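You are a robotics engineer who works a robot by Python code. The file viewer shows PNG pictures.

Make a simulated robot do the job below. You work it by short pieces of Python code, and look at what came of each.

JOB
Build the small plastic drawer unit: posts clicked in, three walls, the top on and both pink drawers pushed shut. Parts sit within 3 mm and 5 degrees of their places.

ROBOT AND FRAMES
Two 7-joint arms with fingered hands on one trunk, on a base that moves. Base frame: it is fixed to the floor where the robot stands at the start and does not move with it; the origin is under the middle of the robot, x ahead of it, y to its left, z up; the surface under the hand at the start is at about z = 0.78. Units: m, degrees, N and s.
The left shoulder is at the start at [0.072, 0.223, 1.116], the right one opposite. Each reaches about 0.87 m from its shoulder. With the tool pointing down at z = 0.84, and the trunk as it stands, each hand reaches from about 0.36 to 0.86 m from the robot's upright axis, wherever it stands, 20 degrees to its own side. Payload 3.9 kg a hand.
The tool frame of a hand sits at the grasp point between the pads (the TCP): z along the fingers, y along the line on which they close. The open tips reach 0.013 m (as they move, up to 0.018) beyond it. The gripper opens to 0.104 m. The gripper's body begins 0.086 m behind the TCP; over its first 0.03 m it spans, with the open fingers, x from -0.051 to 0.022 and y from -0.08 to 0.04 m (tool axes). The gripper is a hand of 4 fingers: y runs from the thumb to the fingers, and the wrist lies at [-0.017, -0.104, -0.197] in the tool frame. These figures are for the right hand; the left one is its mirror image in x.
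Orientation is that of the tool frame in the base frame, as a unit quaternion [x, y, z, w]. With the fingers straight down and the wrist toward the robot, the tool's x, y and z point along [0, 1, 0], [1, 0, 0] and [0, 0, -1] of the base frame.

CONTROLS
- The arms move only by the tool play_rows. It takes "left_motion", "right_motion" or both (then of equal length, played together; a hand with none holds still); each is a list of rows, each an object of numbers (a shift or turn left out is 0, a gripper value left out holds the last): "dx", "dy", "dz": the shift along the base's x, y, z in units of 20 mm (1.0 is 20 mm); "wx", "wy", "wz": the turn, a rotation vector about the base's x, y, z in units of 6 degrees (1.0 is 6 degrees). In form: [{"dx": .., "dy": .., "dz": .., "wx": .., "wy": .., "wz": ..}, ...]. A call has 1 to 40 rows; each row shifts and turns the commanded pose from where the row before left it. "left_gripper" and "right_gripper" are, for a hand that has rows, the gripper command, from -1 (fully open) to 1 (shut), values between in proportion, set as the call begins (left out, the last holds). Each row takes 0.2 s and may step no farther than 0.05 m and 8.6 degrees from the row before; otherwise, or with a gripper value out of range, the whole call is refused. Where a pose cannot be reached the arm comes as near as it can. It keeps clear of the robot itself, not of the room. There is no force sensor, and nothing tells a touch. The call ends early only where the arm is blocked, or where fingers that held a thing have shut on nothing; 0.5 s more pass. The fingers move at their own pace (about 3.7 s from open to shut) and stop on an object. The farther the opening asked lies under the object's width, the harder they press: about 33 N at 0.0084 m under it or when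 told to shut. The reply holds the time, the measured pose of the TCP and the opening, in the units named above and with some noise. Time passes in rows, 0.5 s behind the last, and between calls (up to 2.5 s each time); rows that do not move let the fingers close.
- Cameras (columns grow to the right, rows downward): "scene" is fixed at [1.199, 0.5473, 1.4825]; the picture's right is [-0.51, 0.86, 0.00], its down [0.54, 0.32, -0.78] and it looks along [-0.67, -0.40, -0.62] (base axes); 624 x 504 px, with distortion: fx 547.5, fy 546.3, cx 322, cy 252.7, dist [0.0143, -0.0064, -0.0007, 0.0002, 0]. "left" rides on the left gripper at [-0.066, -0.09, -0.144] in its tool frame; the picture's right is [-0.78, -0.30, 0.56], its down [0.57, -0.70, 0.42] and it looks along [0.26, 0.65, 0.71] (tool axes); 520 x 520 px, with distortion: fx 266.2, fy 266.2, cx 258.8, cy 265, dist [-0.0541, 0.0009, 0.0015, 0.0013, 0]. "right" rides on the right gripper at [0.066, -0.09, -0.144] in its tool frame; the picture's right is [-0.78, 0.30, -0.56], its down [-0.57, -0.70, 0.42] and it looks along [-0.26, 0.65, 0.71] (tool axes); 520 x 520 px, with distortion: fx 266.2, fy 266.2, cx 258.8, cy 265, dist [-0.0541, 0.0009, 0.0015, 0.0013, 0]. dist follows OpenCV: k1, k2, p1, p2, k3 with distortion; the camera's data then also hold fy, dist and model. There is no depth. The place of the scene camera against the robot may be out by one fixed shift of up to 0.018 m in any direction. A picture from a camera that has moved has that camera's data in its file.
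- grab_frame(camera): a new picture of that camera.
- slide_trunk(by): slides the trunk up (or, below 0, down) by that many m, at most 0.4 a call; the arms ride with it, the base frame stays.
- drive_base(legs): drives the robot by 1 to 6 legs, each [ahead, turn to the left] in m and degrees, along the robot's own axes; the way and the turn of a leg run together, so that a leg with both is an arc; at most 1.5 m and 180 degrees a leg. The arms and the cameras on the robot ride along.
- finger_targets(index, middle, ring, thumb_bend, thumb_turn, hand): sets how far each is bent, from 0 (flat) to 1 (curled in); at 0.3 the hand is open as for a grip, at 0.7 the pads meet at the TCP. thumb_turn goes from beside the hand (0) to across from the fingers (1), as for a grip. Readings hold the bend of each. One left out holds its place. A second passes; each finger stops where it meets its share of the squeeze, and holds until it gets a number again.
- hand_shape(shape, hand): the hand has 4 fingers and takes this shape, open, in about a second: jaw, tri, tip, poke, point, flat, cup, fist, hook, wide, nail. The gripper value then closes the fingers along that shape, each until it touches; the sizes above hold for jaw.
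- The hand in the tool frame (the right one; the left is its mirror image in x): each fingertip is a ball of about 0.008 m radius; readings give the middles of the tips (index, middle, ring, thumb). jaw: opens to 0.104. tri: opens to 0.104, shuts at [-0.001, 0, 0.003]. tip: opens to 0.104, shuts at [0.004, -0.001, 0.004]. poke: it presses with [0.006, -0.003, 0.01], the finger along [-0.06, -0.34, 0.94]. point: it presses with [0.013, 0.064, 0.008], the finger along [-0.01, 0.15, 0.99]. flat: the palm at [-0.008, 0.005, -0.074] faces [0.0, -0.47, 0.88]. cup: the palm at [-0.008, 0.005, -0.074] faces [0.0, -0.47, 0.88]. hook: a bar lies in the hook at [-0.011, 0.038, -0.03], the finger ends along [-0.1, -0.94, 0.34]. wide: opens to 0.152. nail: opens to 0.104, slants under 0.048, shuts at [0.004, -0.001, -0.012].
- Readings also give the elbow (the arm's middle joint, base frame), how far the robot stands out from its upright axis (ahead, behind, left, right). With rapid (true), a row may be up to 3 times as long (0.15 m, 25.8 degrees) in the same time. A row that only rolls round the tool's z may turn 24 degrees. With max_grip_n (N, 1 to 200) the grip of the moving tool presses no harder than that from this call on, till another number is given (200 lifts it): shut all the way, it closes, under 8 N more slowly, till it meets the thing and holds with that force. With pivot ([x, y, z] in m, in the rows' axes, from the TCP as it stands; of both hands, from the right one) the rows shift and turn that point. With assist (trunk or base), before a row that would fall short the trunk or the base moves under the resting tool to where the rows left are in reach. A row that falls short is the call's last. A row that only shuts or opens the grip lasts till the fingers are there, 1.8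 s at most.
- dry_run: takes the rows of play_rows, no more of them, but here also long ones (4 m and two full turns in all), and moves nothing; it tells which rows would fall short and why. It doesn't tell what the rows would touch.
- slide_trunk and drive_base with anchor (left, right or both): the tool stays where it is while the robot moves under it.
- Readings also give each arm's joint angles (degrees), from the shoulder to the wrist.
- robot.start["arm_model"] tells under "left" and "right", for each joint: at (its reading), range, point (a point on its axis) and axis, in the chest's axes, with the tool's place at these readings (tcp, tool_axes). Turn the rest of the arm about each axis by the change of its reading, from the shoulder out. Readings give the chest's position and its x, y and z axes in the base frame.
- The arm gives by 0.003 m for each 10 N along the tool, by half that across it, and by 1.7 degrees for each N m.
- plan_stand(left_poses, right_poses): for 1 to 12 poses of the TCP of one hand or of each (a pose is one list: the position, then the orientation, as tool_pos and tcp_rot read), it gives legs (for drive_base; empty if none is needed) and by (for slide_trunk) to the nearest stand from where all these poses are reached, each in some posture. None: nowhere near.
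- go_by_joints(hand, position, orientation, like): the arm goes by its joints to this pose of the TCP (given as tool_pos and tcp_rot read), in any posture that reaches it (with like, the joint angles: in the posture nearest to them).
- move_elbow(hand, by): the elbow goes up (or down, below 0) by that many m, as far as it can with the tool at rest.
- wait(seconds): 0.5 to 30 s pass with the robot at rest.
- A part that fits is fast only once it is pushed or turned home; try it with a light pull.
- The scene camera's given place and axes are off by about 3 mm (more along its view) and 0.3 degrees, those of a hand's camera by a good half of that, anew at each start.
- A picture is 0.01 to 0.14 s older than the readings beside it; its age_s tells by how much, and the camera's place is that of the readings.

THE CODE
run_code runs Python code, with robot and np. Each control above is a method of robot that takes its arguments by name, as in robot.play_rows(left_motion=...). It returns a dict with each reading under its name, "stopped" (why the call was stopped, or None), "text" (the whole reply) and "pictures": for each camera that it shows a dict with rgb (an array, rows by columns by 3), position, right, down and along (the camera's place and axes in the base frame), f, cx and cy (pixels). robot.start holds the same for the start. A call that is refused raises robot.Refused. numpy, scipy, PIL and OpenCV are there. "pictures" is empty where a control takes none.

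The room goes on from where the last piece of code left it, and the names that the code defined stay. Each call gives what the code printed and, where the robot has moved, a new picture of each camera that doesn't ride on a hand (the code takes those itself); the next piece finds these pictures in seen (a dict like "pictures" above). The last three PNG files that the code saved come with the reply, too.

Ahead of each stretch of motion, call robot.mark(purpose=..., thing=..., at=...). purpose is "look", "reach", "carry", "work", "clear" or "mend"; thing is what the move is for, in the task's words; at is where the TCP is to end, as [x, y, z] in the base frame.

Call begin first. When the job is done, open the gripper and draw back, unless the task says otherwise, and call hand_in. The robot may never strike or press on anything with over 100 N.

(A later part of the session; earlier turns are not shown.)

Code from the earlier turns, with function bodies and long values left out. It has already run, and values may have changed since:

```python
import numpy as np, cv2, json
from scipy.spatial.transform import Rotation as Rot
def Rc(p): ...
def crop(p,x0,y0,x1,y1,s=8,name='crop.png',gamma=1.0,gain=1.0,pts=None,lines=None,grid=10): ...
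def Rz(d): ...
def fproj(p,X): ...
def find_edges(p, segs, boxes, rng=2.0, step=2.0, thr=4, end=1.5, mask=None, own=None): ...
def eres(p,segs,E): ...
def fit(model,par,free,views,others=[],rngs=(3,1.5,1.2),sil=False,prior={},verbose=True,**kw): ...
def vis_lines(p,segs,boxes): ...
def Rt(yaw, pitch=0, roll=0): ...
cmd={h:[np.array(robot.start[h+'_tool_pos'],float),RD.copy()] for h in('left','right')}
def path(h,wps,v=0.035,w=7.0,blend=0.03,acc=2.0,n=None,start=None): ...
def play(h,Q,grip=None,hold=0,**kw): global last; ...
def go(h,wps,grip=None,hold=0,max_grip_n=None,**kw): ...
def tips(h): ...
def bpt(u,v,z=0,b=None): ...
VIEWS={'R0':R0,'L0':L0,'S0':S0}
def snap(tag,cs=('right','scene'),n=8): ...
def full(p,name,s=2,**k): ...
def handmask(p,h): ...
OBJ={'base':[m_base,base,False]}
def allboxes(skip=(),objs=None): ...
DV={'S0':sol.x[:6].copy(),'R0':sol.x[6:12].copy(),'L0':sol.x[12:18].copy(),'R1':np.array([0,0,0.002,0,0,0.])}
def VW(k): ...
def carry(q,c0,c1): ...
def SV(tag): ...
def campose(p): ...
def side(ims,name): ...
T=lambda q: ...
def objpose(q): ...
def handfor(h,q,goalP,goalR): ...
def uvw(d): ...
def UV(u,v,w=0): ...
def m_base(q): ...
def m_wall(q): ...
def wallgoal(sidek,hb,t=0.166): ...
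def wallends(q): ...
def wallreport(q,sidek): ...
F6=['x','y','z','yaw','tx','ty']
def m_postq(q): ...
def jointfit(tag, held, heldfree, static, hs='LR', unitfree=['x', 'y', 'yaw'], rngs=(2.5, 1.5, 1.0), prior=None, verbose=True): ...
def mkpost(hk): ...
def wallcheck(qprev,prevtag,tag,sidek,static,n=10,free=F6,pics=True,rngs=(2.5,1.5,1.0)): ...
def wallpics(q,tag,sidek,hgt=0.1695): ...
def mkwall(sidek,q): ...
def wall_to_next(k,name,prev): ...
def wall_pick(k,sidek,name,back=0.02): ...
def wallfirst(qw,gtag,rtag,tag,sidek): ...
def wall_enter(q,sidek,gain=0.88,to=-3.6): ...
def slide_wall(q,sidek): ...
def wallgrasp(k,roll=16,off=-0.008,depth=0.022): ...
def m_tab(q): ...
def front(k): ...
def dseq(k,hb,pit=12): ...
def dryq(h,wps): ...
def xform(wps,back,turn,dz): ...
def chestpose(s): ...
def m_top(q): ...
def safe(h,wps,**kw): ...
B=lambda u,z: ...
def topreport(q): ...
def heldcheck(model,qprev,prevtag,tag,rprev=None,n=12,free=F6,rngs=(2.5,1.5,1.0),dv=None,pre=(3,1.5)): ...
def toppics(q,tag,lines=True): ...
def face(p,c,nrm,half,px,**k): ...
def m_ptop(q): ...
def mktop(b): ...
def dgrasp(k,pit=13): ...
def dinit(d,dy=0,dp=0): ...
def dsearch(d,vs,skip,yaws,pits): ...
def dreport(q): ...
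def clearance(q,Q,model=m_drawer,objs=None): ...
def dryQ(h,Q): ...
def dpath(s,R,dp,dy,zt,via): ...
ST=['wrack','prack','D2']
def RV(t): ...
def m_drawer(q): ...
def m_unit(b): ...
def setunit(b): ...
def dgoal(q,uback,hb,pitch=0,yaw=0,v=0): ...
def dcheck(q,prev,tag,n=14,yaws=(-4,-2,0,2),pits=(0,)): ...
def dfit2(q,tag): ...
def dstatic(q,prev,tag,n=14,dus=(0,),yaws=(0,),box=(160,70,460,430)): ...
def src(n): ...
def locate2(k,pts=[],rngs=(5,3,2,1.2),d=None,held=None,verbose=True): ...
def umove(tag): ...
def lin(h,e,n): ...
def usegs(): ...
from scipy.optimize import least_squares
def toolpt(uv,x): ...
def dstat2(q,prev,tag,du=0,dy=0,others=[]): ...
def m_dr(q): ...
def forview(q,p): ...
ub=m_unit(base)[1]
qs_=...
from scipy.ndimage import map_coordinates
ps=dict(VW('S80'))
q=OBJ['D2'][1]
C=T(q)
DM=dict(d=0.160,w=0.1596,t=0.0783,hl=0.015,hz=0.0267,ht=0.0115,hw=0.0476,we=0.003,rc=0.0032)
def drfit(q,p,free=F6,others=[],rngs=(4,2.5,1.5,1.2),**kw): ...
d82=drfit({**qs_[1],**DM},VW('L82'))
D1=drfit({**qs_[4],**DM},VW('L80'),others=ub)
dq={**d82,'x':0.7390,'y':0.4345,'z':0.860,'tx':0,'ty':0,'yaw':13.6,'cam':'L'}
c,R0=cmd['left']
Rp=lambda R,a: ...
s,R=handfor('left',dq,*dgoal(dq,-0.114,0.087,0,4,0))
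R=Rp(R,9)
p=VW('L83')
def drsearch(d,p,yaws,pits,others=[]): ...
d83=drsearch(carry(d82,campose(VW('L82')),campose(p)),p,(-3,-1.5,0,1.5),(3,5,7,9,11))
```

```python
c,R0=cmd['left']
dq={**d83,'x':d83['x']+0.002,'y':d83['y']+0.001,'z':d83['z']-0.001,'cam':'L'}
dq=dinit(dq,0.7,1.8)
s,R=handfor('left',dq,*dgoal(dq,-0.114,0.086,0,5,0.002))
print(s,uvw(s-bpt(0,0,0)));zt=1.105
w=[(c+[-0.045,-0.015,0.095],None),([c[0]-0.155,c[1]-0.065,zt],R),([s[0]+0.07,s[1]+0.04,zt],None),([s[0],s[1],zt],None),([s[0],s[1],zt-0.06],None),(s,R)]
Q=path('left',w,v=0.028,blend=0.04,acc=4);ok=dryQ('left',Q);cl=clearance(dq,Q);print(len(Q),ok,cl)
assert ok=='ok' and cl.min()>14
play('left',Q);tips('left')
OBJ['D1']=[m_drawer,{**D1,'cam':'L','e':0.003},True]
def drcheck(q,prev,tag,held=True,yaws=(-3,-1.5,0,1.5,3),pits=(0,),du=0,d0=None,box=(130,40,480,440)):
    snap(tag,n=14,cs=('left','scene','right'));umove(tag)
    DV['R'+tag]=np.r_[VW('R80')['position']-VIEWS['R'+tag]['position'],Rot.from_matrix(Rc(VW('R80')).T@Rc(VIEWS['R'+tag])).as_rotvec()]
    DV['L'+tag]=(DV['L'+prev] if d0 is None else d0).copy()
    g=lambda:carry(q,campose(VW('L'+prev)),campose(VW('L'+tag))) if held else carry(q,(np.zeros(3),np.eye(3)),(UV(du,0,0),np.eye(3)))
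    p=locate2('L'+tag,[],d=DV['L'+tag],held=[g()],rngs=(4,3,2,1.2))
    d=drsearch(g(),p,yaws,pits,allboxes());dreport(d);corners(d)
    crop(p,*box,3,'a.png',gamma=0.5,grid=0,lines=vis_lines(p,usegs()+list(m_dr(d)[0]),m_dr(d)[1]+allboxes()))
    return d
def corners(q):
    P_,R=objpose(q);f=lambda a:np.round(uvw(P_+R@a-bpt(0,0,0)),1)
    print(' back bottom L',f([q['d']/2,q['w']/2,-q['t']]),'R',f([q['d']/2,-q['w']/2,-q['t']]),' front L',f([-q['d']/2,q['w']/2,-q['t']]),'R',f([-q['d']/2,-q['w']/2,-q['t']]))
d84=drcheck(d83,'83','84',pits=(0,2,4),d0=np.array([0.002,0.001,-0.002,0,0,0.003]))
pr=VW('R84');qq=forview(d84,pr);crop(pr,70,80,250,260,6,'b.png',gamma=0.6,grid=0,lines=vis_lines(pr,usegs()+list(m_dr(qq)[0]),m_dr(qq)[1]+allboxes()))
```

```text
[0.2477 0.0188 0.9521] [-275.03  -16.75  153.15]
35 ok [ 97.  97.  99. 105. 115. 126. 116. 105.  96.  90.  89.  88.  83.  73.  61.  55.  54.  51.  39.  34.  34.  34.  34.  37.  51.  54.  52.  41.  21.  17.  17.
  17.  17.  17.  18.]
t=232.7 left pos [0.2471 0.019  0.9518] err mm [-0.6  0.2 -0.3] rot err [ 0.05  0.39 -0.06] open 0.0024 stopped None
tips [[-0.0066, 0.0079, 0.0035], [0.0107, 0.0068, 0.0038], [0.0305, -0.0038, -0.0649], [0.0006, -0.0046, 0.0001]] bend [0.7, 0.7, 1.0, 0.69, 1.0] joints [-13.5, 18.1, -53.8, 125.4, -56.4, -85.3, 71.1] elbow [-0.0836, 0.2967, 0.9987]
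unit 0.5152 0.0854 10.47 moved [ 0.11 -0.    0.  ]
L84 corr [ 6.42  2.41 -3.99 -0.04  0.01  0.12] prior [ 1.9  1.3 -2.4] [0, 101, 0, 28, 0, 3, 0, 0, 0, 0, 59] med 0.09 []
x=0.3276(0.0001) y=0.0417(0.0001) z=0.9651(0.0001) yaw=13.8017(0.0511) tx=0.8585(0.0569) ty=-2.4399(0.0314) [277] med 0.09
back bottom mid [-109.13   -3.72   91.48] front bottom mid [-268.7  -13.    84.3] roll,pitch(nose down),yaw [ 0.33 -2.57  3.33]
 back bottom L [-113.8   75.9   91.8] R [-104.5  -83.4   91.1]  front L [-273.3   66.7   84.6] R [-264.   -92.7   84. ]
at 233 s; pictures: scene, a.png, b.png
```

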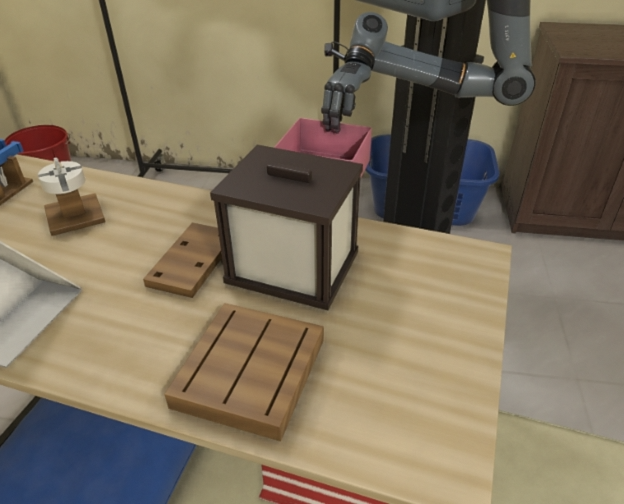

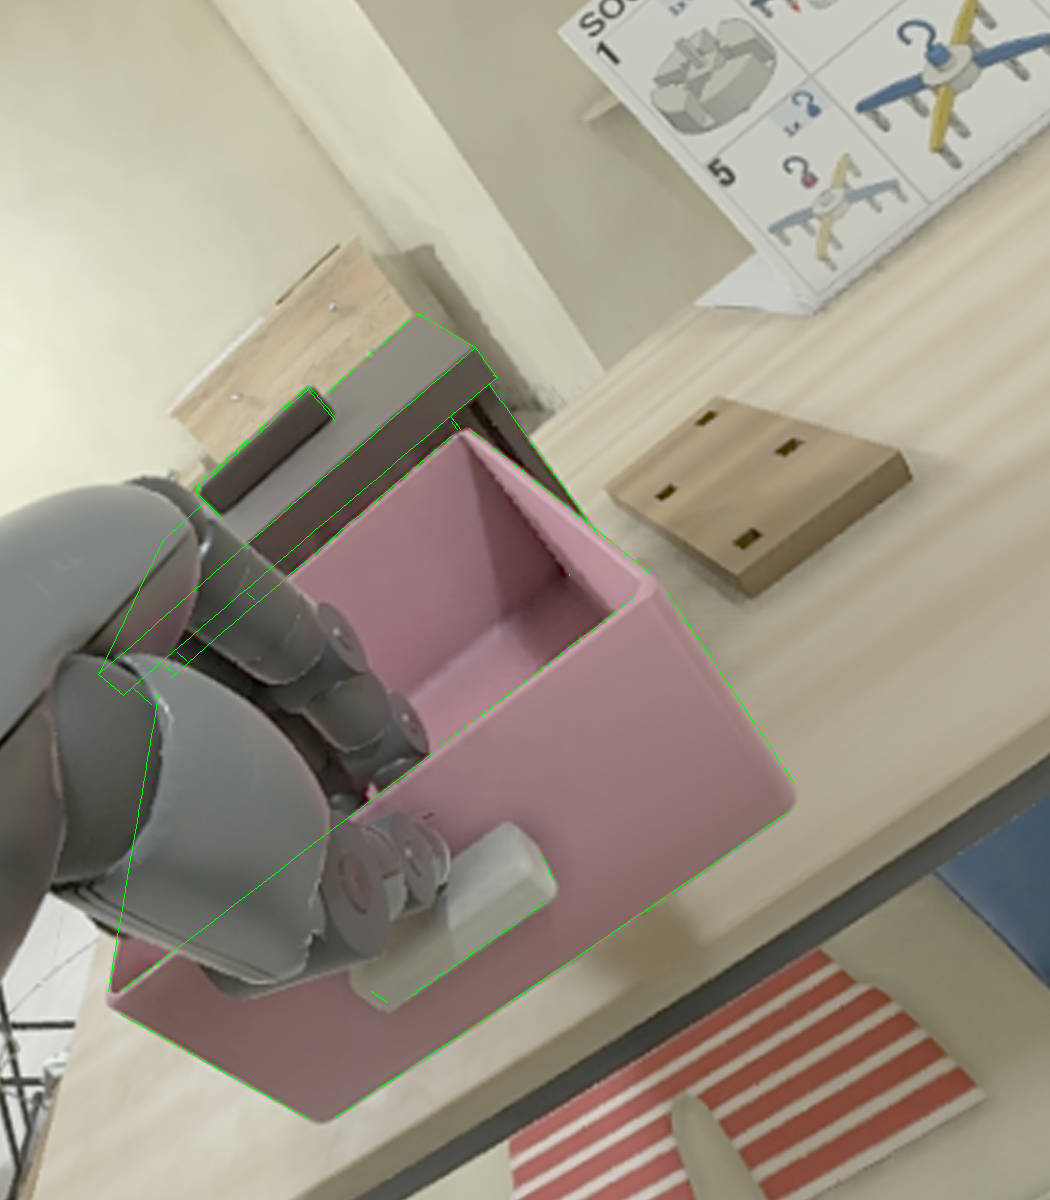

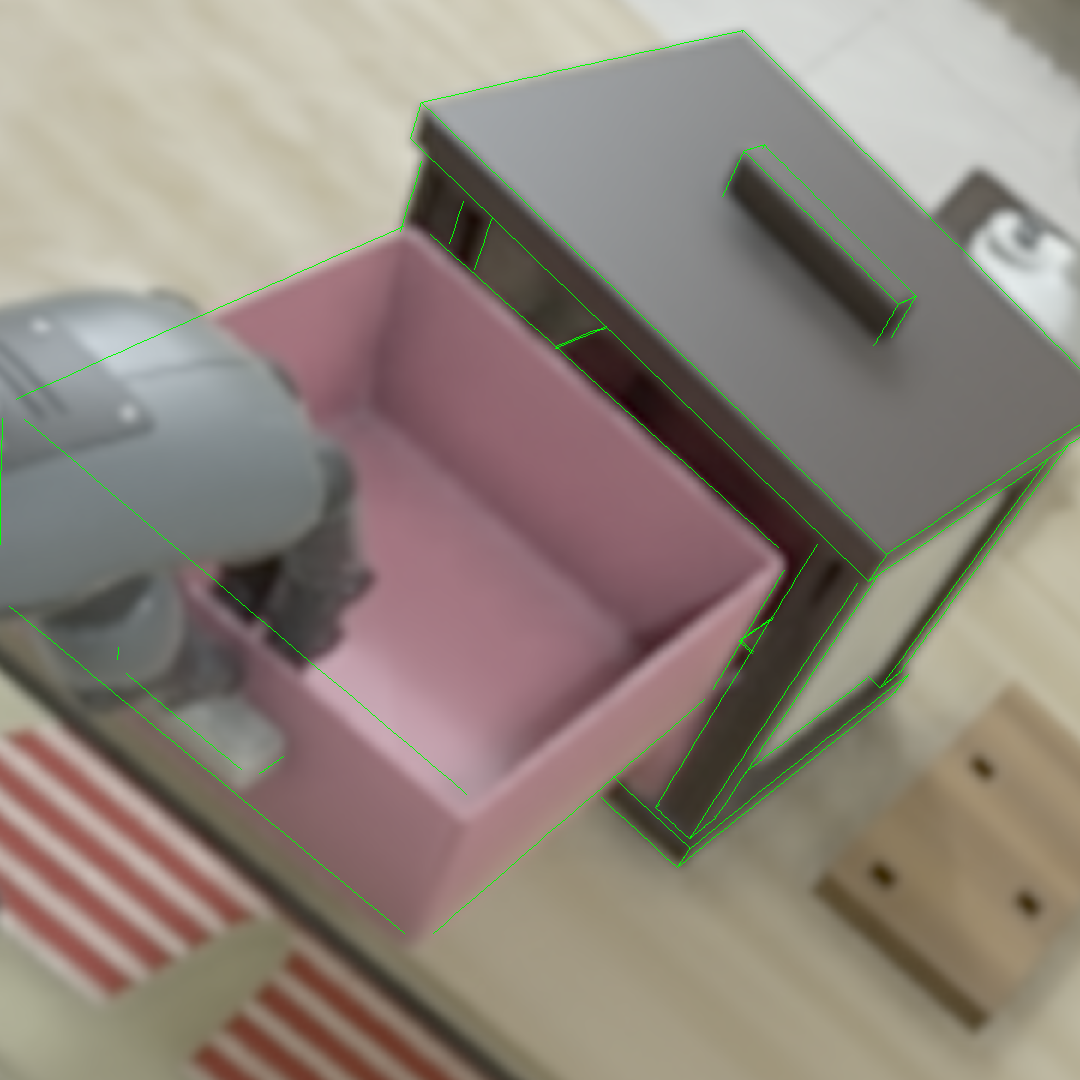

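```python
def xcheck(d,tag,free=('x','y','z')):
    ob=allboxes();ps=SV(tag);pr=RV(tag);out=[]
    qs={**d,'inner':0,'tab':0};qr={**d,'inner':0,'tab':0};x=np.zeros(3)
    sh=lambda q,x:{**q,'x':q['x']+x[0],'y':q['y']+x[1],'z':q['z']+x[2]}
    for rng in (4,2.5,1.5):
        V=[(p,forview(q,p)) for p,q in((ps,qs),(pr,qr))]
        Es=[find_edges(p,m_dr(sh(q,x))[0],m_dr(sh(q,x))[1]+ob,rng=rng,mask=p['mask'],thr=2) for p,q in V]
        so=least_squares(lambda x:np.concatenate([eres(p,m_dr(sh(q,x))[0],E)/0.3 for (p,q),E in zip(V,Es)]+[x/0.003]),x,loss='cauchy',x_scale='jac');x=so.x
    print('S+R shift',uvw(x),[len(E) for E in Es],round(np.median(abs(so.fun))*.3,2))
    side([crop(p,*b,None,gamma=0.7,grid=0,lines=vis_lines(p,m_dr(sh(q,x))[0],m_dr(sh(q,x))[1]+ob)) for (p,q),b in zip(V,[(260,90,390,220,7),(70,80,250,260,5)])],'b.png')
    return sh(d,x)
dx=xcheck(d84,'84');dreport(dx);corners(dx)
a=drfit({**dx,'inner':0,'tab':0},SV('84'),['x','y','yaw'],allboxes());dreport(a)
a=drfit({**dx,'inner':0,'tab':0},RV('84'),F6,allboxes());dreport(a)
p=VW('L84');side([crop(p,255,140,335,230,10,None,gamma=0.45,grid=0),crop(p,255,140,335,230,10,None,gamma=0.45,grid=0,lines=vis_lines(p,usegs()+list(m_dr(d84)[0]),m_dr(d84)[1]+allboxes()))],'a.png')
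print(uvw(p['position']-bpt(0,0,0)))
```

```text
S+R shift [-2.15  0.1  -0.24] [63, 96] 0.2
back bottom mid [-111.28   -3.62   91.24] front bottom mid [-270.84  -12.9    84.06] roll,pitch(nose down),yaw [ 0.33 -2.57  3.33]
 back bottom L [-115.9   76.    91.6] R [-106.6  -83.3   90.9]  front L [-275.5   66.8   84.4] R [-266.2  -92.6   83.7]
x=0.3240(0.0006) y=0.0433(0.0002) yaw=14.9430(0.2260) [63] med 0.12
back bottom mid [-112.5     0.06   91.25] front bottom mid [-271.85  -12.4    84.05] roll,pitch(nose down),yaw [ 0.3  -2.57  4.47]
x=0.3183(0.0019) y=0.0376(0.0017) z=0.9749(0.0045) yaw=13.4798(0.5076) tx=-0.1859(0.5002) ty=-0.1627(2.0957) [102] med 0.08
back bottom mid [-122.21   -7.3    97.79] front bottom mid [-281.99  -15.71   97.47] roll,pitch(nose down),yaw [-0.22 -0.12  3.01]
[-408.21  -78.65  250.46]
at 233 s; pictures: b.png, a.png
```

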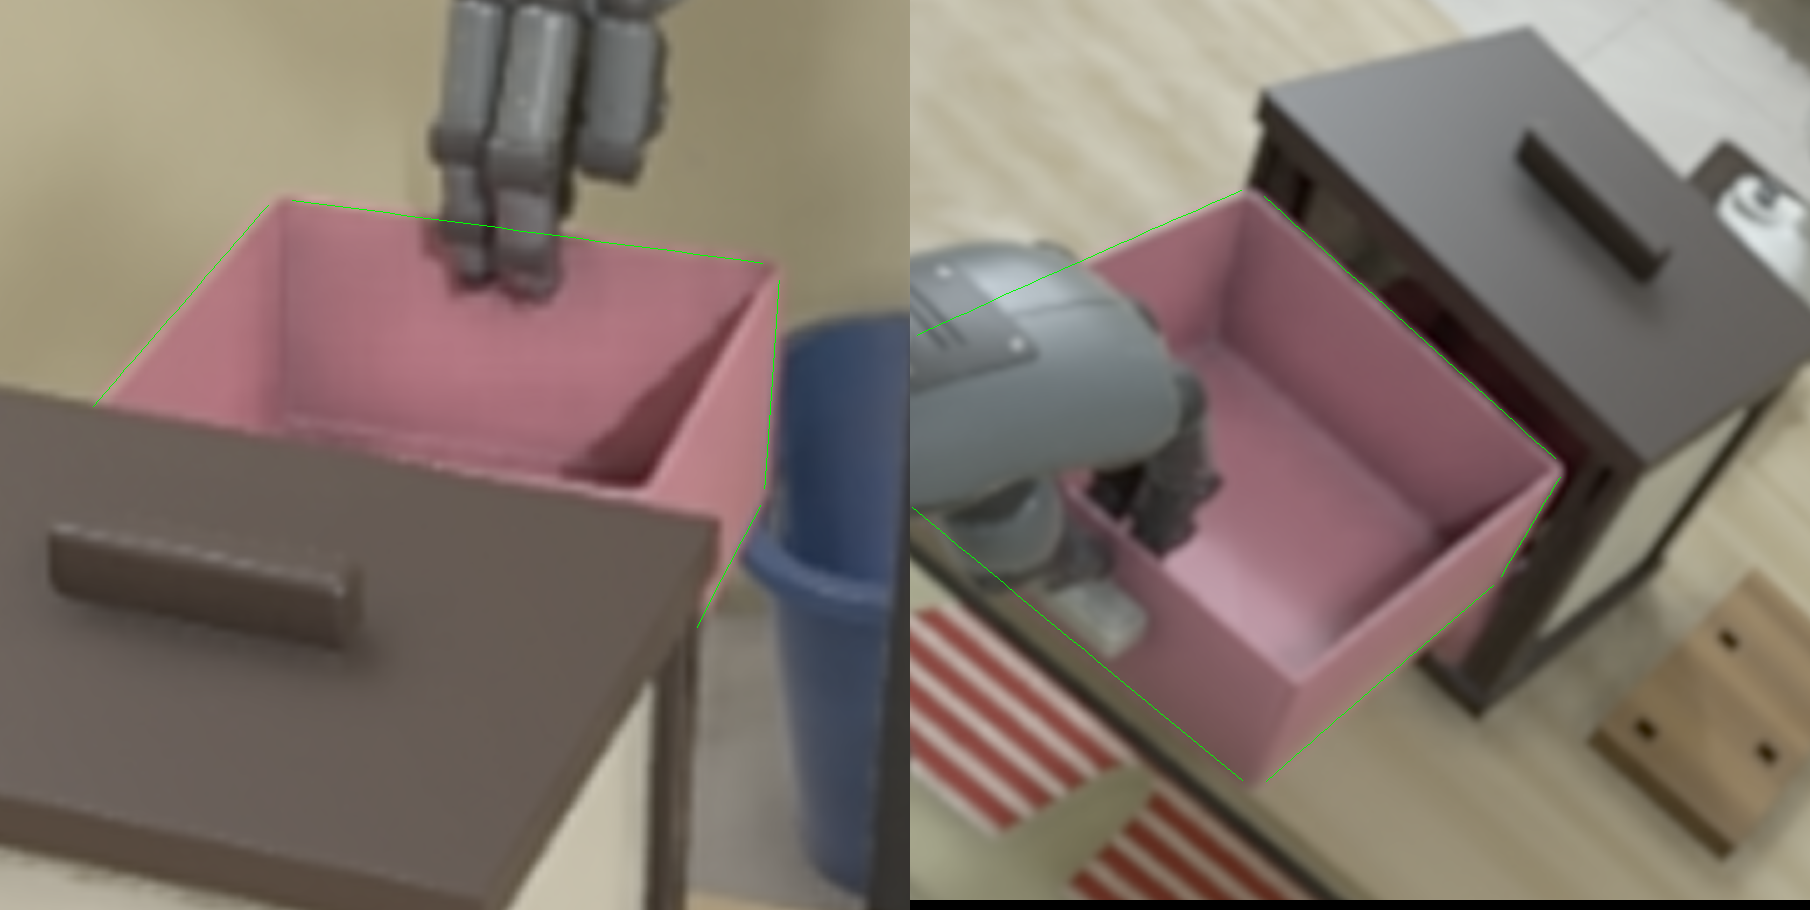

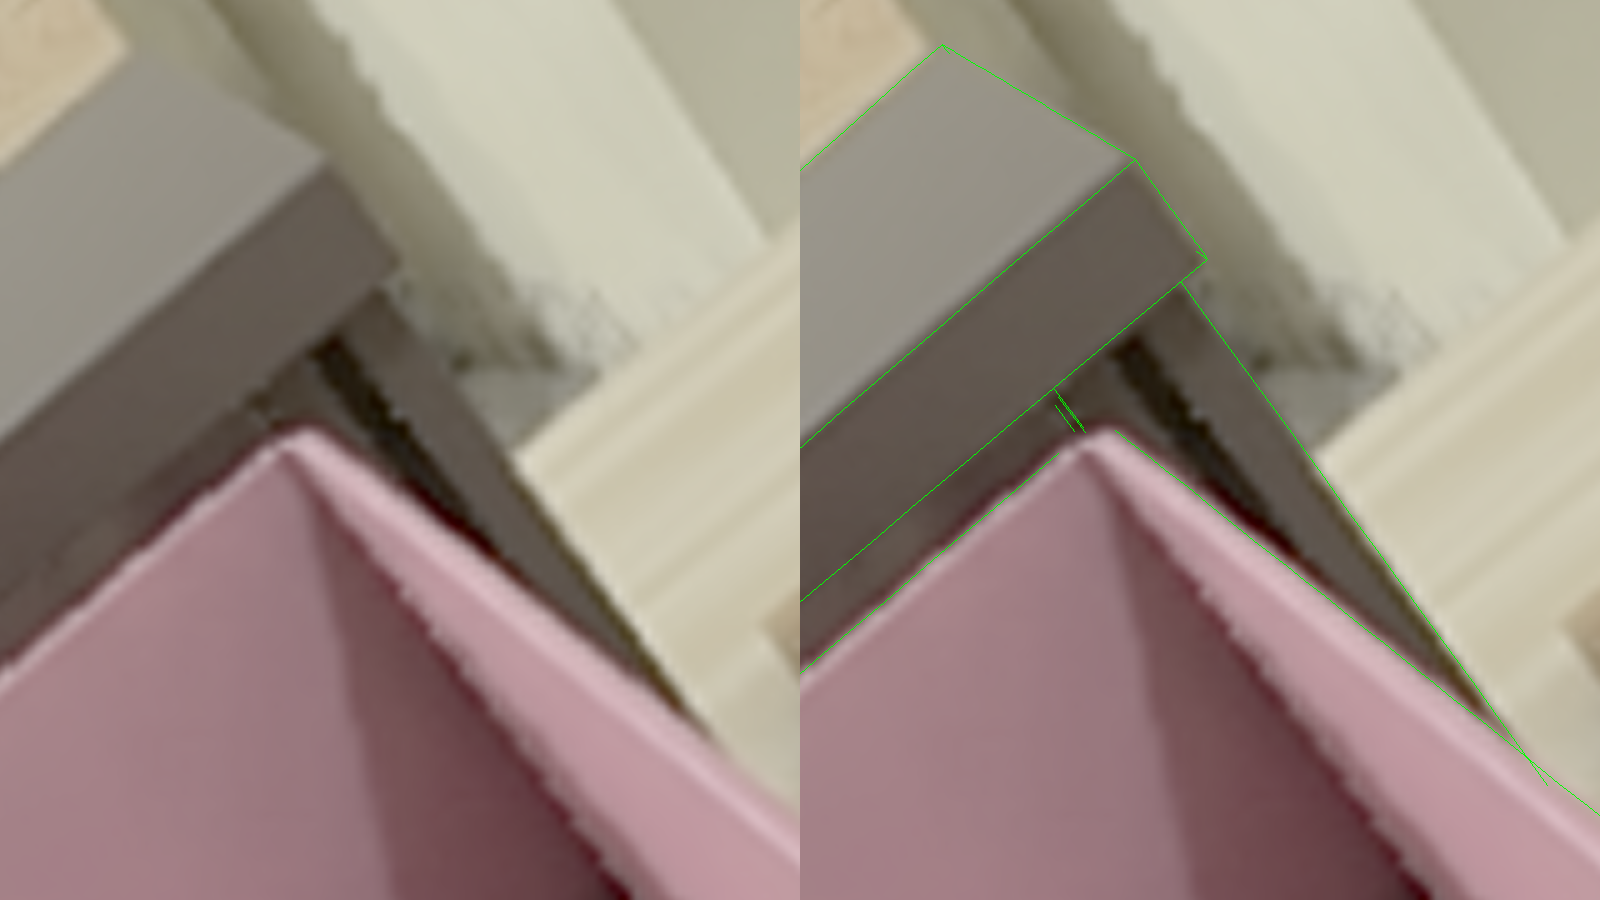

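```python
def shift(q,u,v,w): return carry(q,(np.zeros(3),np.eye(3)),(UV(u,v,w),np.eye(3)))
dq=shift(d84,-3,0,0.6)
w=[handfor('left',dq,*dgoal(dq,-0.106,0.0862,-0.5,5.5,0.0014)),handfor('left',dq,*dgoal(dq,-0.089,0.0862,-0.5,5.5,0.0014))]
Q=path('left',w,v=0.005,w=1.0,blend=0.003,acc=2.5);ok=dryQ('left',Q);print(len(Q),ok);assert ok=='ok'
play('left',Q);tips('left')
d85=drcheck(d84,'84','85',yaws=(-1.5,0,1.5),pits=(-1,0,1))
dx=xcheck(d85,'85');corners(dx)
def zoomL(tag,d,name='c.png',r=40):
    p=VW('L'+tag);X=bpt(-0.086,-0.082,0.165);u,v=np.round(fproj(p,[X])[0]).astype(int)
    side([crop(p,u-r,v-r,u+r,v+r,400//r,None,gamma=0.45,grid=0,lines=l) for l in(None,vis_lines(p,usegs()+list(m_dr(d)[0]),m_dr(d)[1]+allboxes()))],name)
zoomL('85',d85)
```

```text
10 ok
t=235.0 left pos [0.2731 0.024  0.9517] err mm [-0.3  1.  -0.4] rot err [ 0.08 -0.08 -0.27] open 0.0024 stopped None
tips [[-0.0066, 0.0079, 0.0035], [0.0107, 0.0068, 0.0038], [0.0305, -0.0038, -0.0649], [0.0006, -0.0046, 0.0001]] bend [0.7, 0.7, 1.0, 0.69, 1.0] joints [-10.7, 16.4, -49.6, 123.9, -51.8, -85.7, 69.7] elbow [-0.064, 0.2869, 0.9953]
unit 0.515 0.0854 10.5 moved [-0.11 -0.01  0.  ]
L85 corr [ 5.43  1.49 -2.77 -0.05  0.12  0.13] prior [ 1.8  1.3 -2.5] [0, 109, 7, 36, 0, 3, 0, 0, 0, 0, 83] med 0.1 []
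x=0.3522(0.0001) y=0.0494(0.0000) z=0.9617(0.0001) yaw=15.7311(0.0452) tx=-0.0117(0.0523) ty=-0.9037(0.0363) [275] med 0.09
back bottom mid [-85.8    1.38  85.69] front bottom mid [-245.12  -13.22   83.27] roll,pitch(nose down),yaw [-0.22 -0.88  5.23]
 back bottom L [-93.1  80.8  85.3] R [-78.5 -78.1  86. ]  front L [-252.4   66.2   82.9] R [-237.8  -92.7   83.6]
S+R shift [-3.74 -0.94  0.86] [58, 85] 0.22
 back bottom L [-96.8  79.9  86.2] R [-82.3 -79.   86.9]  front L [-256.1   65.3   83.8] R [-241.6  -93.6   84.5]
at 235 s; pictures: scene, a.png, b.png, c.png
```

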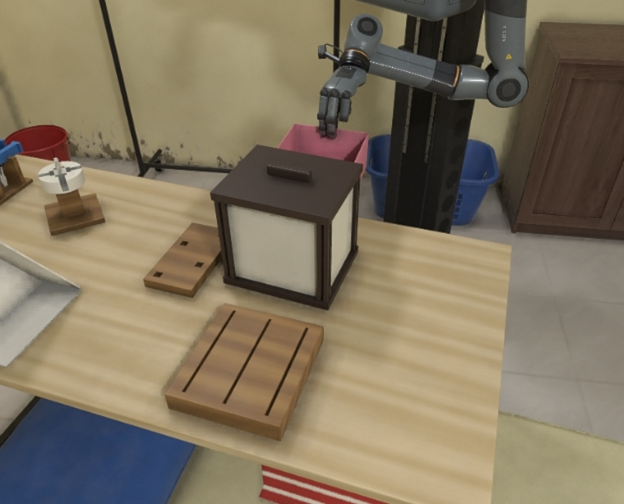

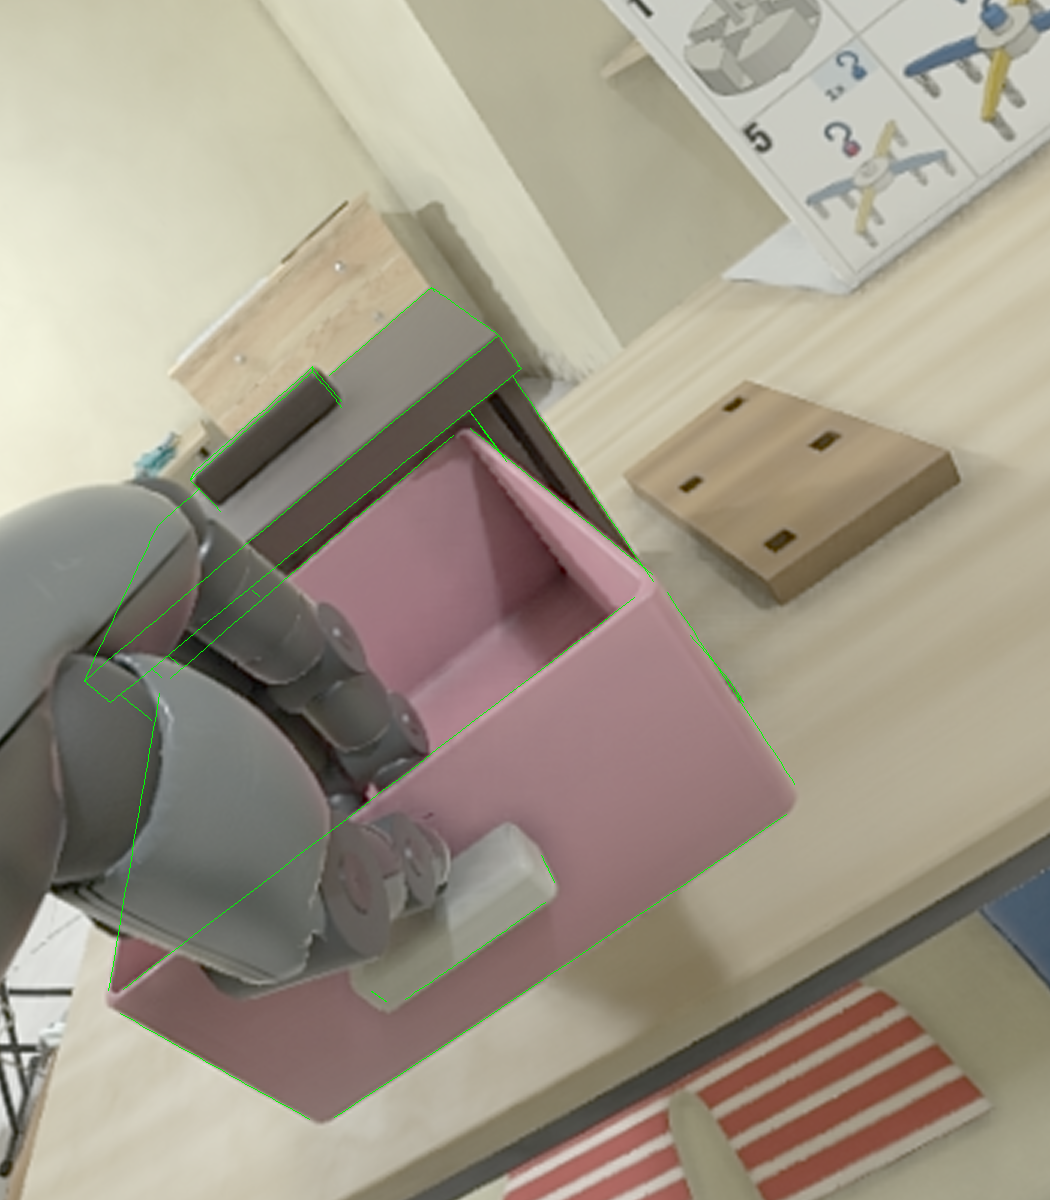

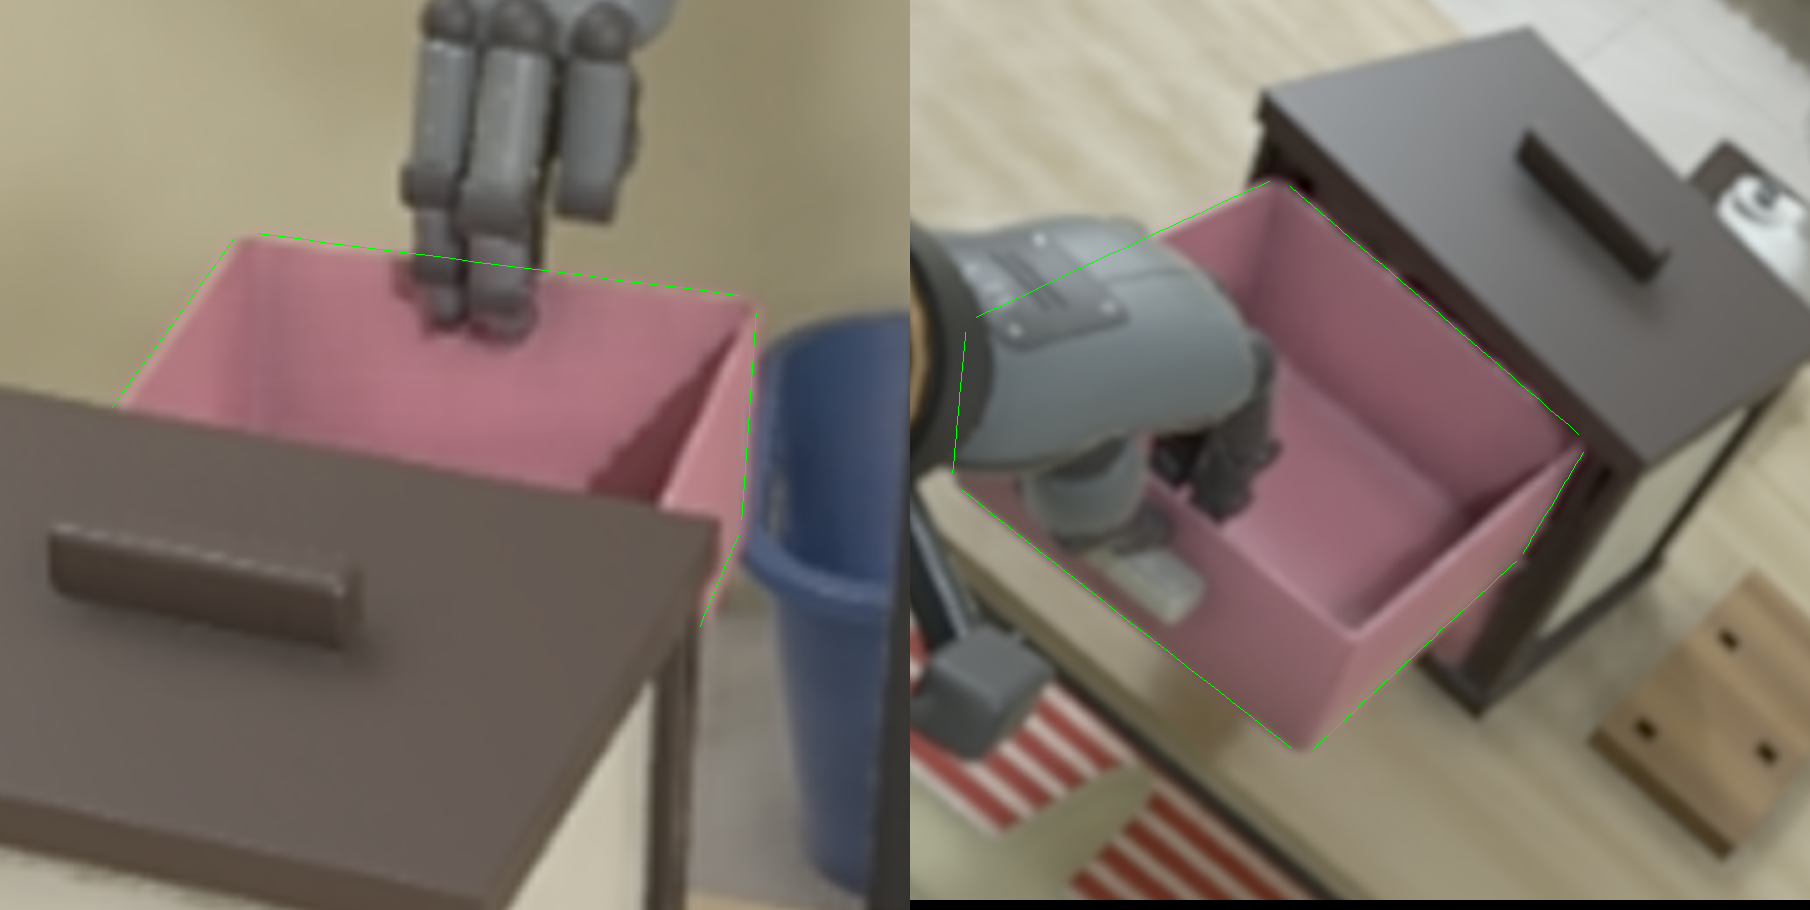

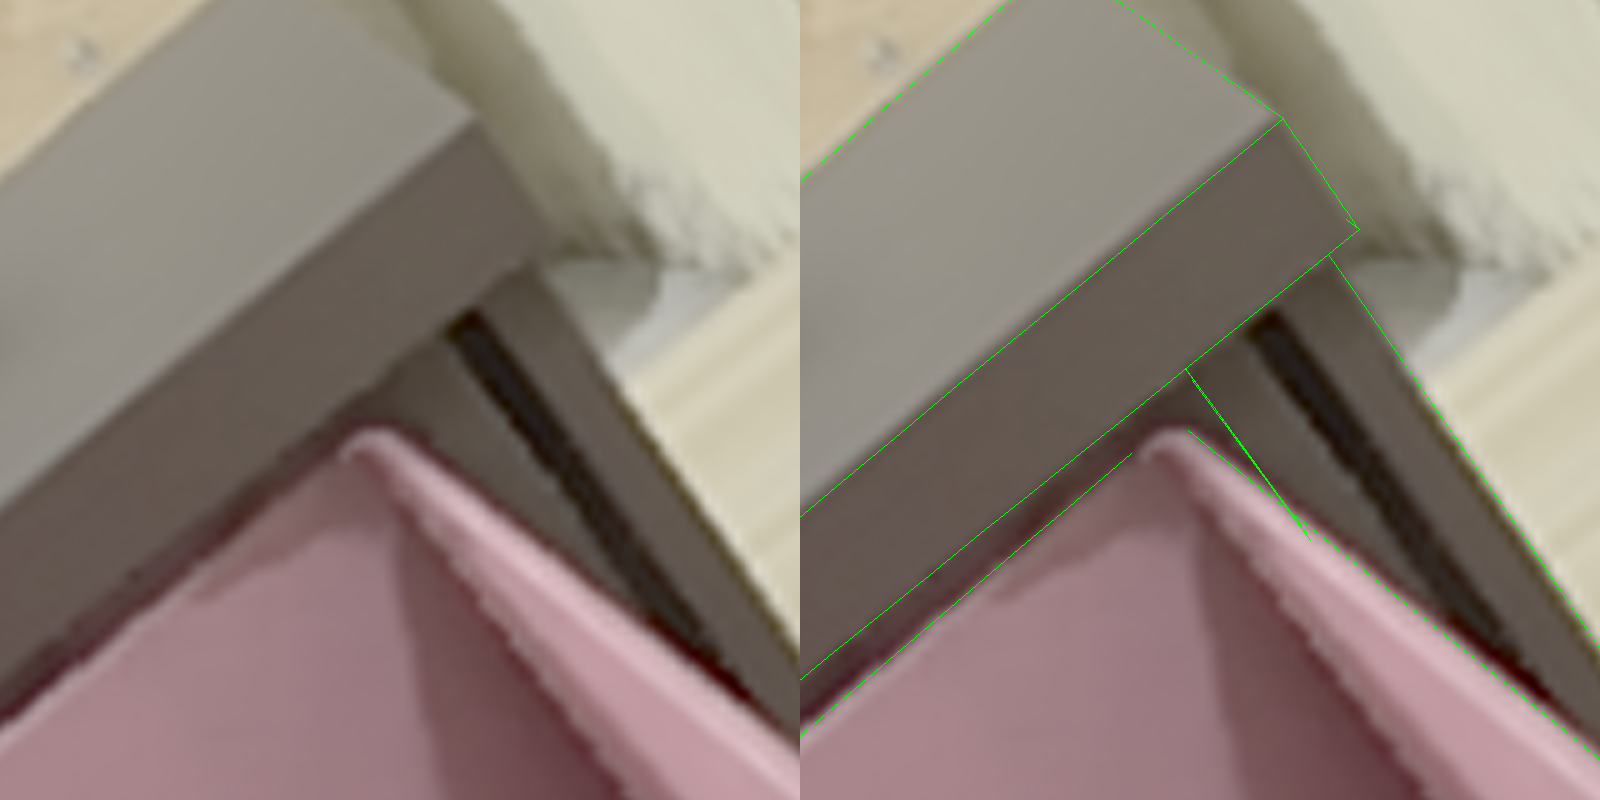

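```python
dq=shift(d85,-3.2,-0.1,0.8)
w=[handfor('left',dq,*dgoal(dq,u/1e3,h/1e3,p_,y,v/1e3)) for u,h,p_,y,v in[(-85,87,-0.8,5.0,-1.3),(-77,87.5,-0.7,3.8,-1.2),(-73.5,89.4,-0.6,3.0,-0.9)]]
Q=path('left',w,v=0.004,w=0.8,blend=0.002,acc=2);ok=dryQ('left',Q);print(len(Q),ok);assert ok=='ok'
play('left',Q);tips('left')
d86=drcheck(d85,'85','86',yaws=(-1.5,0,1.5),pits=(-1,0,1))
dx=xcheck(d86,'86');corners(dx);zoomL('86',d86)
for k in('Uleft','Uright'):
    c_,R_,h_=OBJ[k][0](OBJ[k][1])[1][1];print(k,uvw(c_-bpt(0,0,0)),h_*1e3)
```

```text
8 ok
t=236.6 left pos [0.2881 0.0318 0.9552] err mm [ 0.5  2.3 -0.5] rot err [ 0.23  0.14 -0.2 ] open 0.0024 stopped None
tips [[-0.0066, 0.0079, 0.0035], [0.0107, 0.0068, 0.0038], [0.0305, -0.0038, -0.0649], [0.0006, -0.0046, 0.0001]] bend [0.7, 0.7, 1.0, 0.69, 1.0] joints [-9.9, 17.6, -46.8, 125.3, -47.7, -83.8, 66.4] elbow [-0.0594, 0.2925, 0.9956]
unit 0.515 0.0854 10.5 moved [0.01 0.   0.  ]
L86 corr [ 5.56  1.14 -2.77 -0.07  0.06  0.11] prior [ 1.8  1.3 -2.5] [0, 113, 5, 30, 0, 0, 0, 0, 0, 0, 86] med 0.09 []
x=0.3679(0.0001) y=0.0530(0.0000) z=0.9657(0.0001) yaw=13.4671(0.0488) tx=0.2483(0.0578) ty=-0.4760(0.0603) [247] med 0.08
back bottom mid [-69.96  -0.71  89.22] front bottom mid [-229.74   -8.99   87.76] roll,pitch(nose down),yaw [ 0.14 -0.52  2.97]
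 back bottom L [-74.1  79.   89.4] R [-65.8 -80.4  89. ]  front L [-233.9   70.7   88. ] R [-225.6  -88.7   87.6]
S+R shift [-3.11  0.29 -1.04] [56, 45] 0.19
 back bottom L [-77.2  79.3  88.4] R [-68.9 -80.1  88. ]  front L [-237.    71.    86.9] R [-228.7  -88.4   86.5]
Uleft [-0.   80.86 84.28] [65.2616 10.7024  0.5   ]
Uright [  0.   -80.86  84.28] [65.2616 10.7024  0.5   ]
at 237 s; pictures: scene, a.png, b.png, c.png
```

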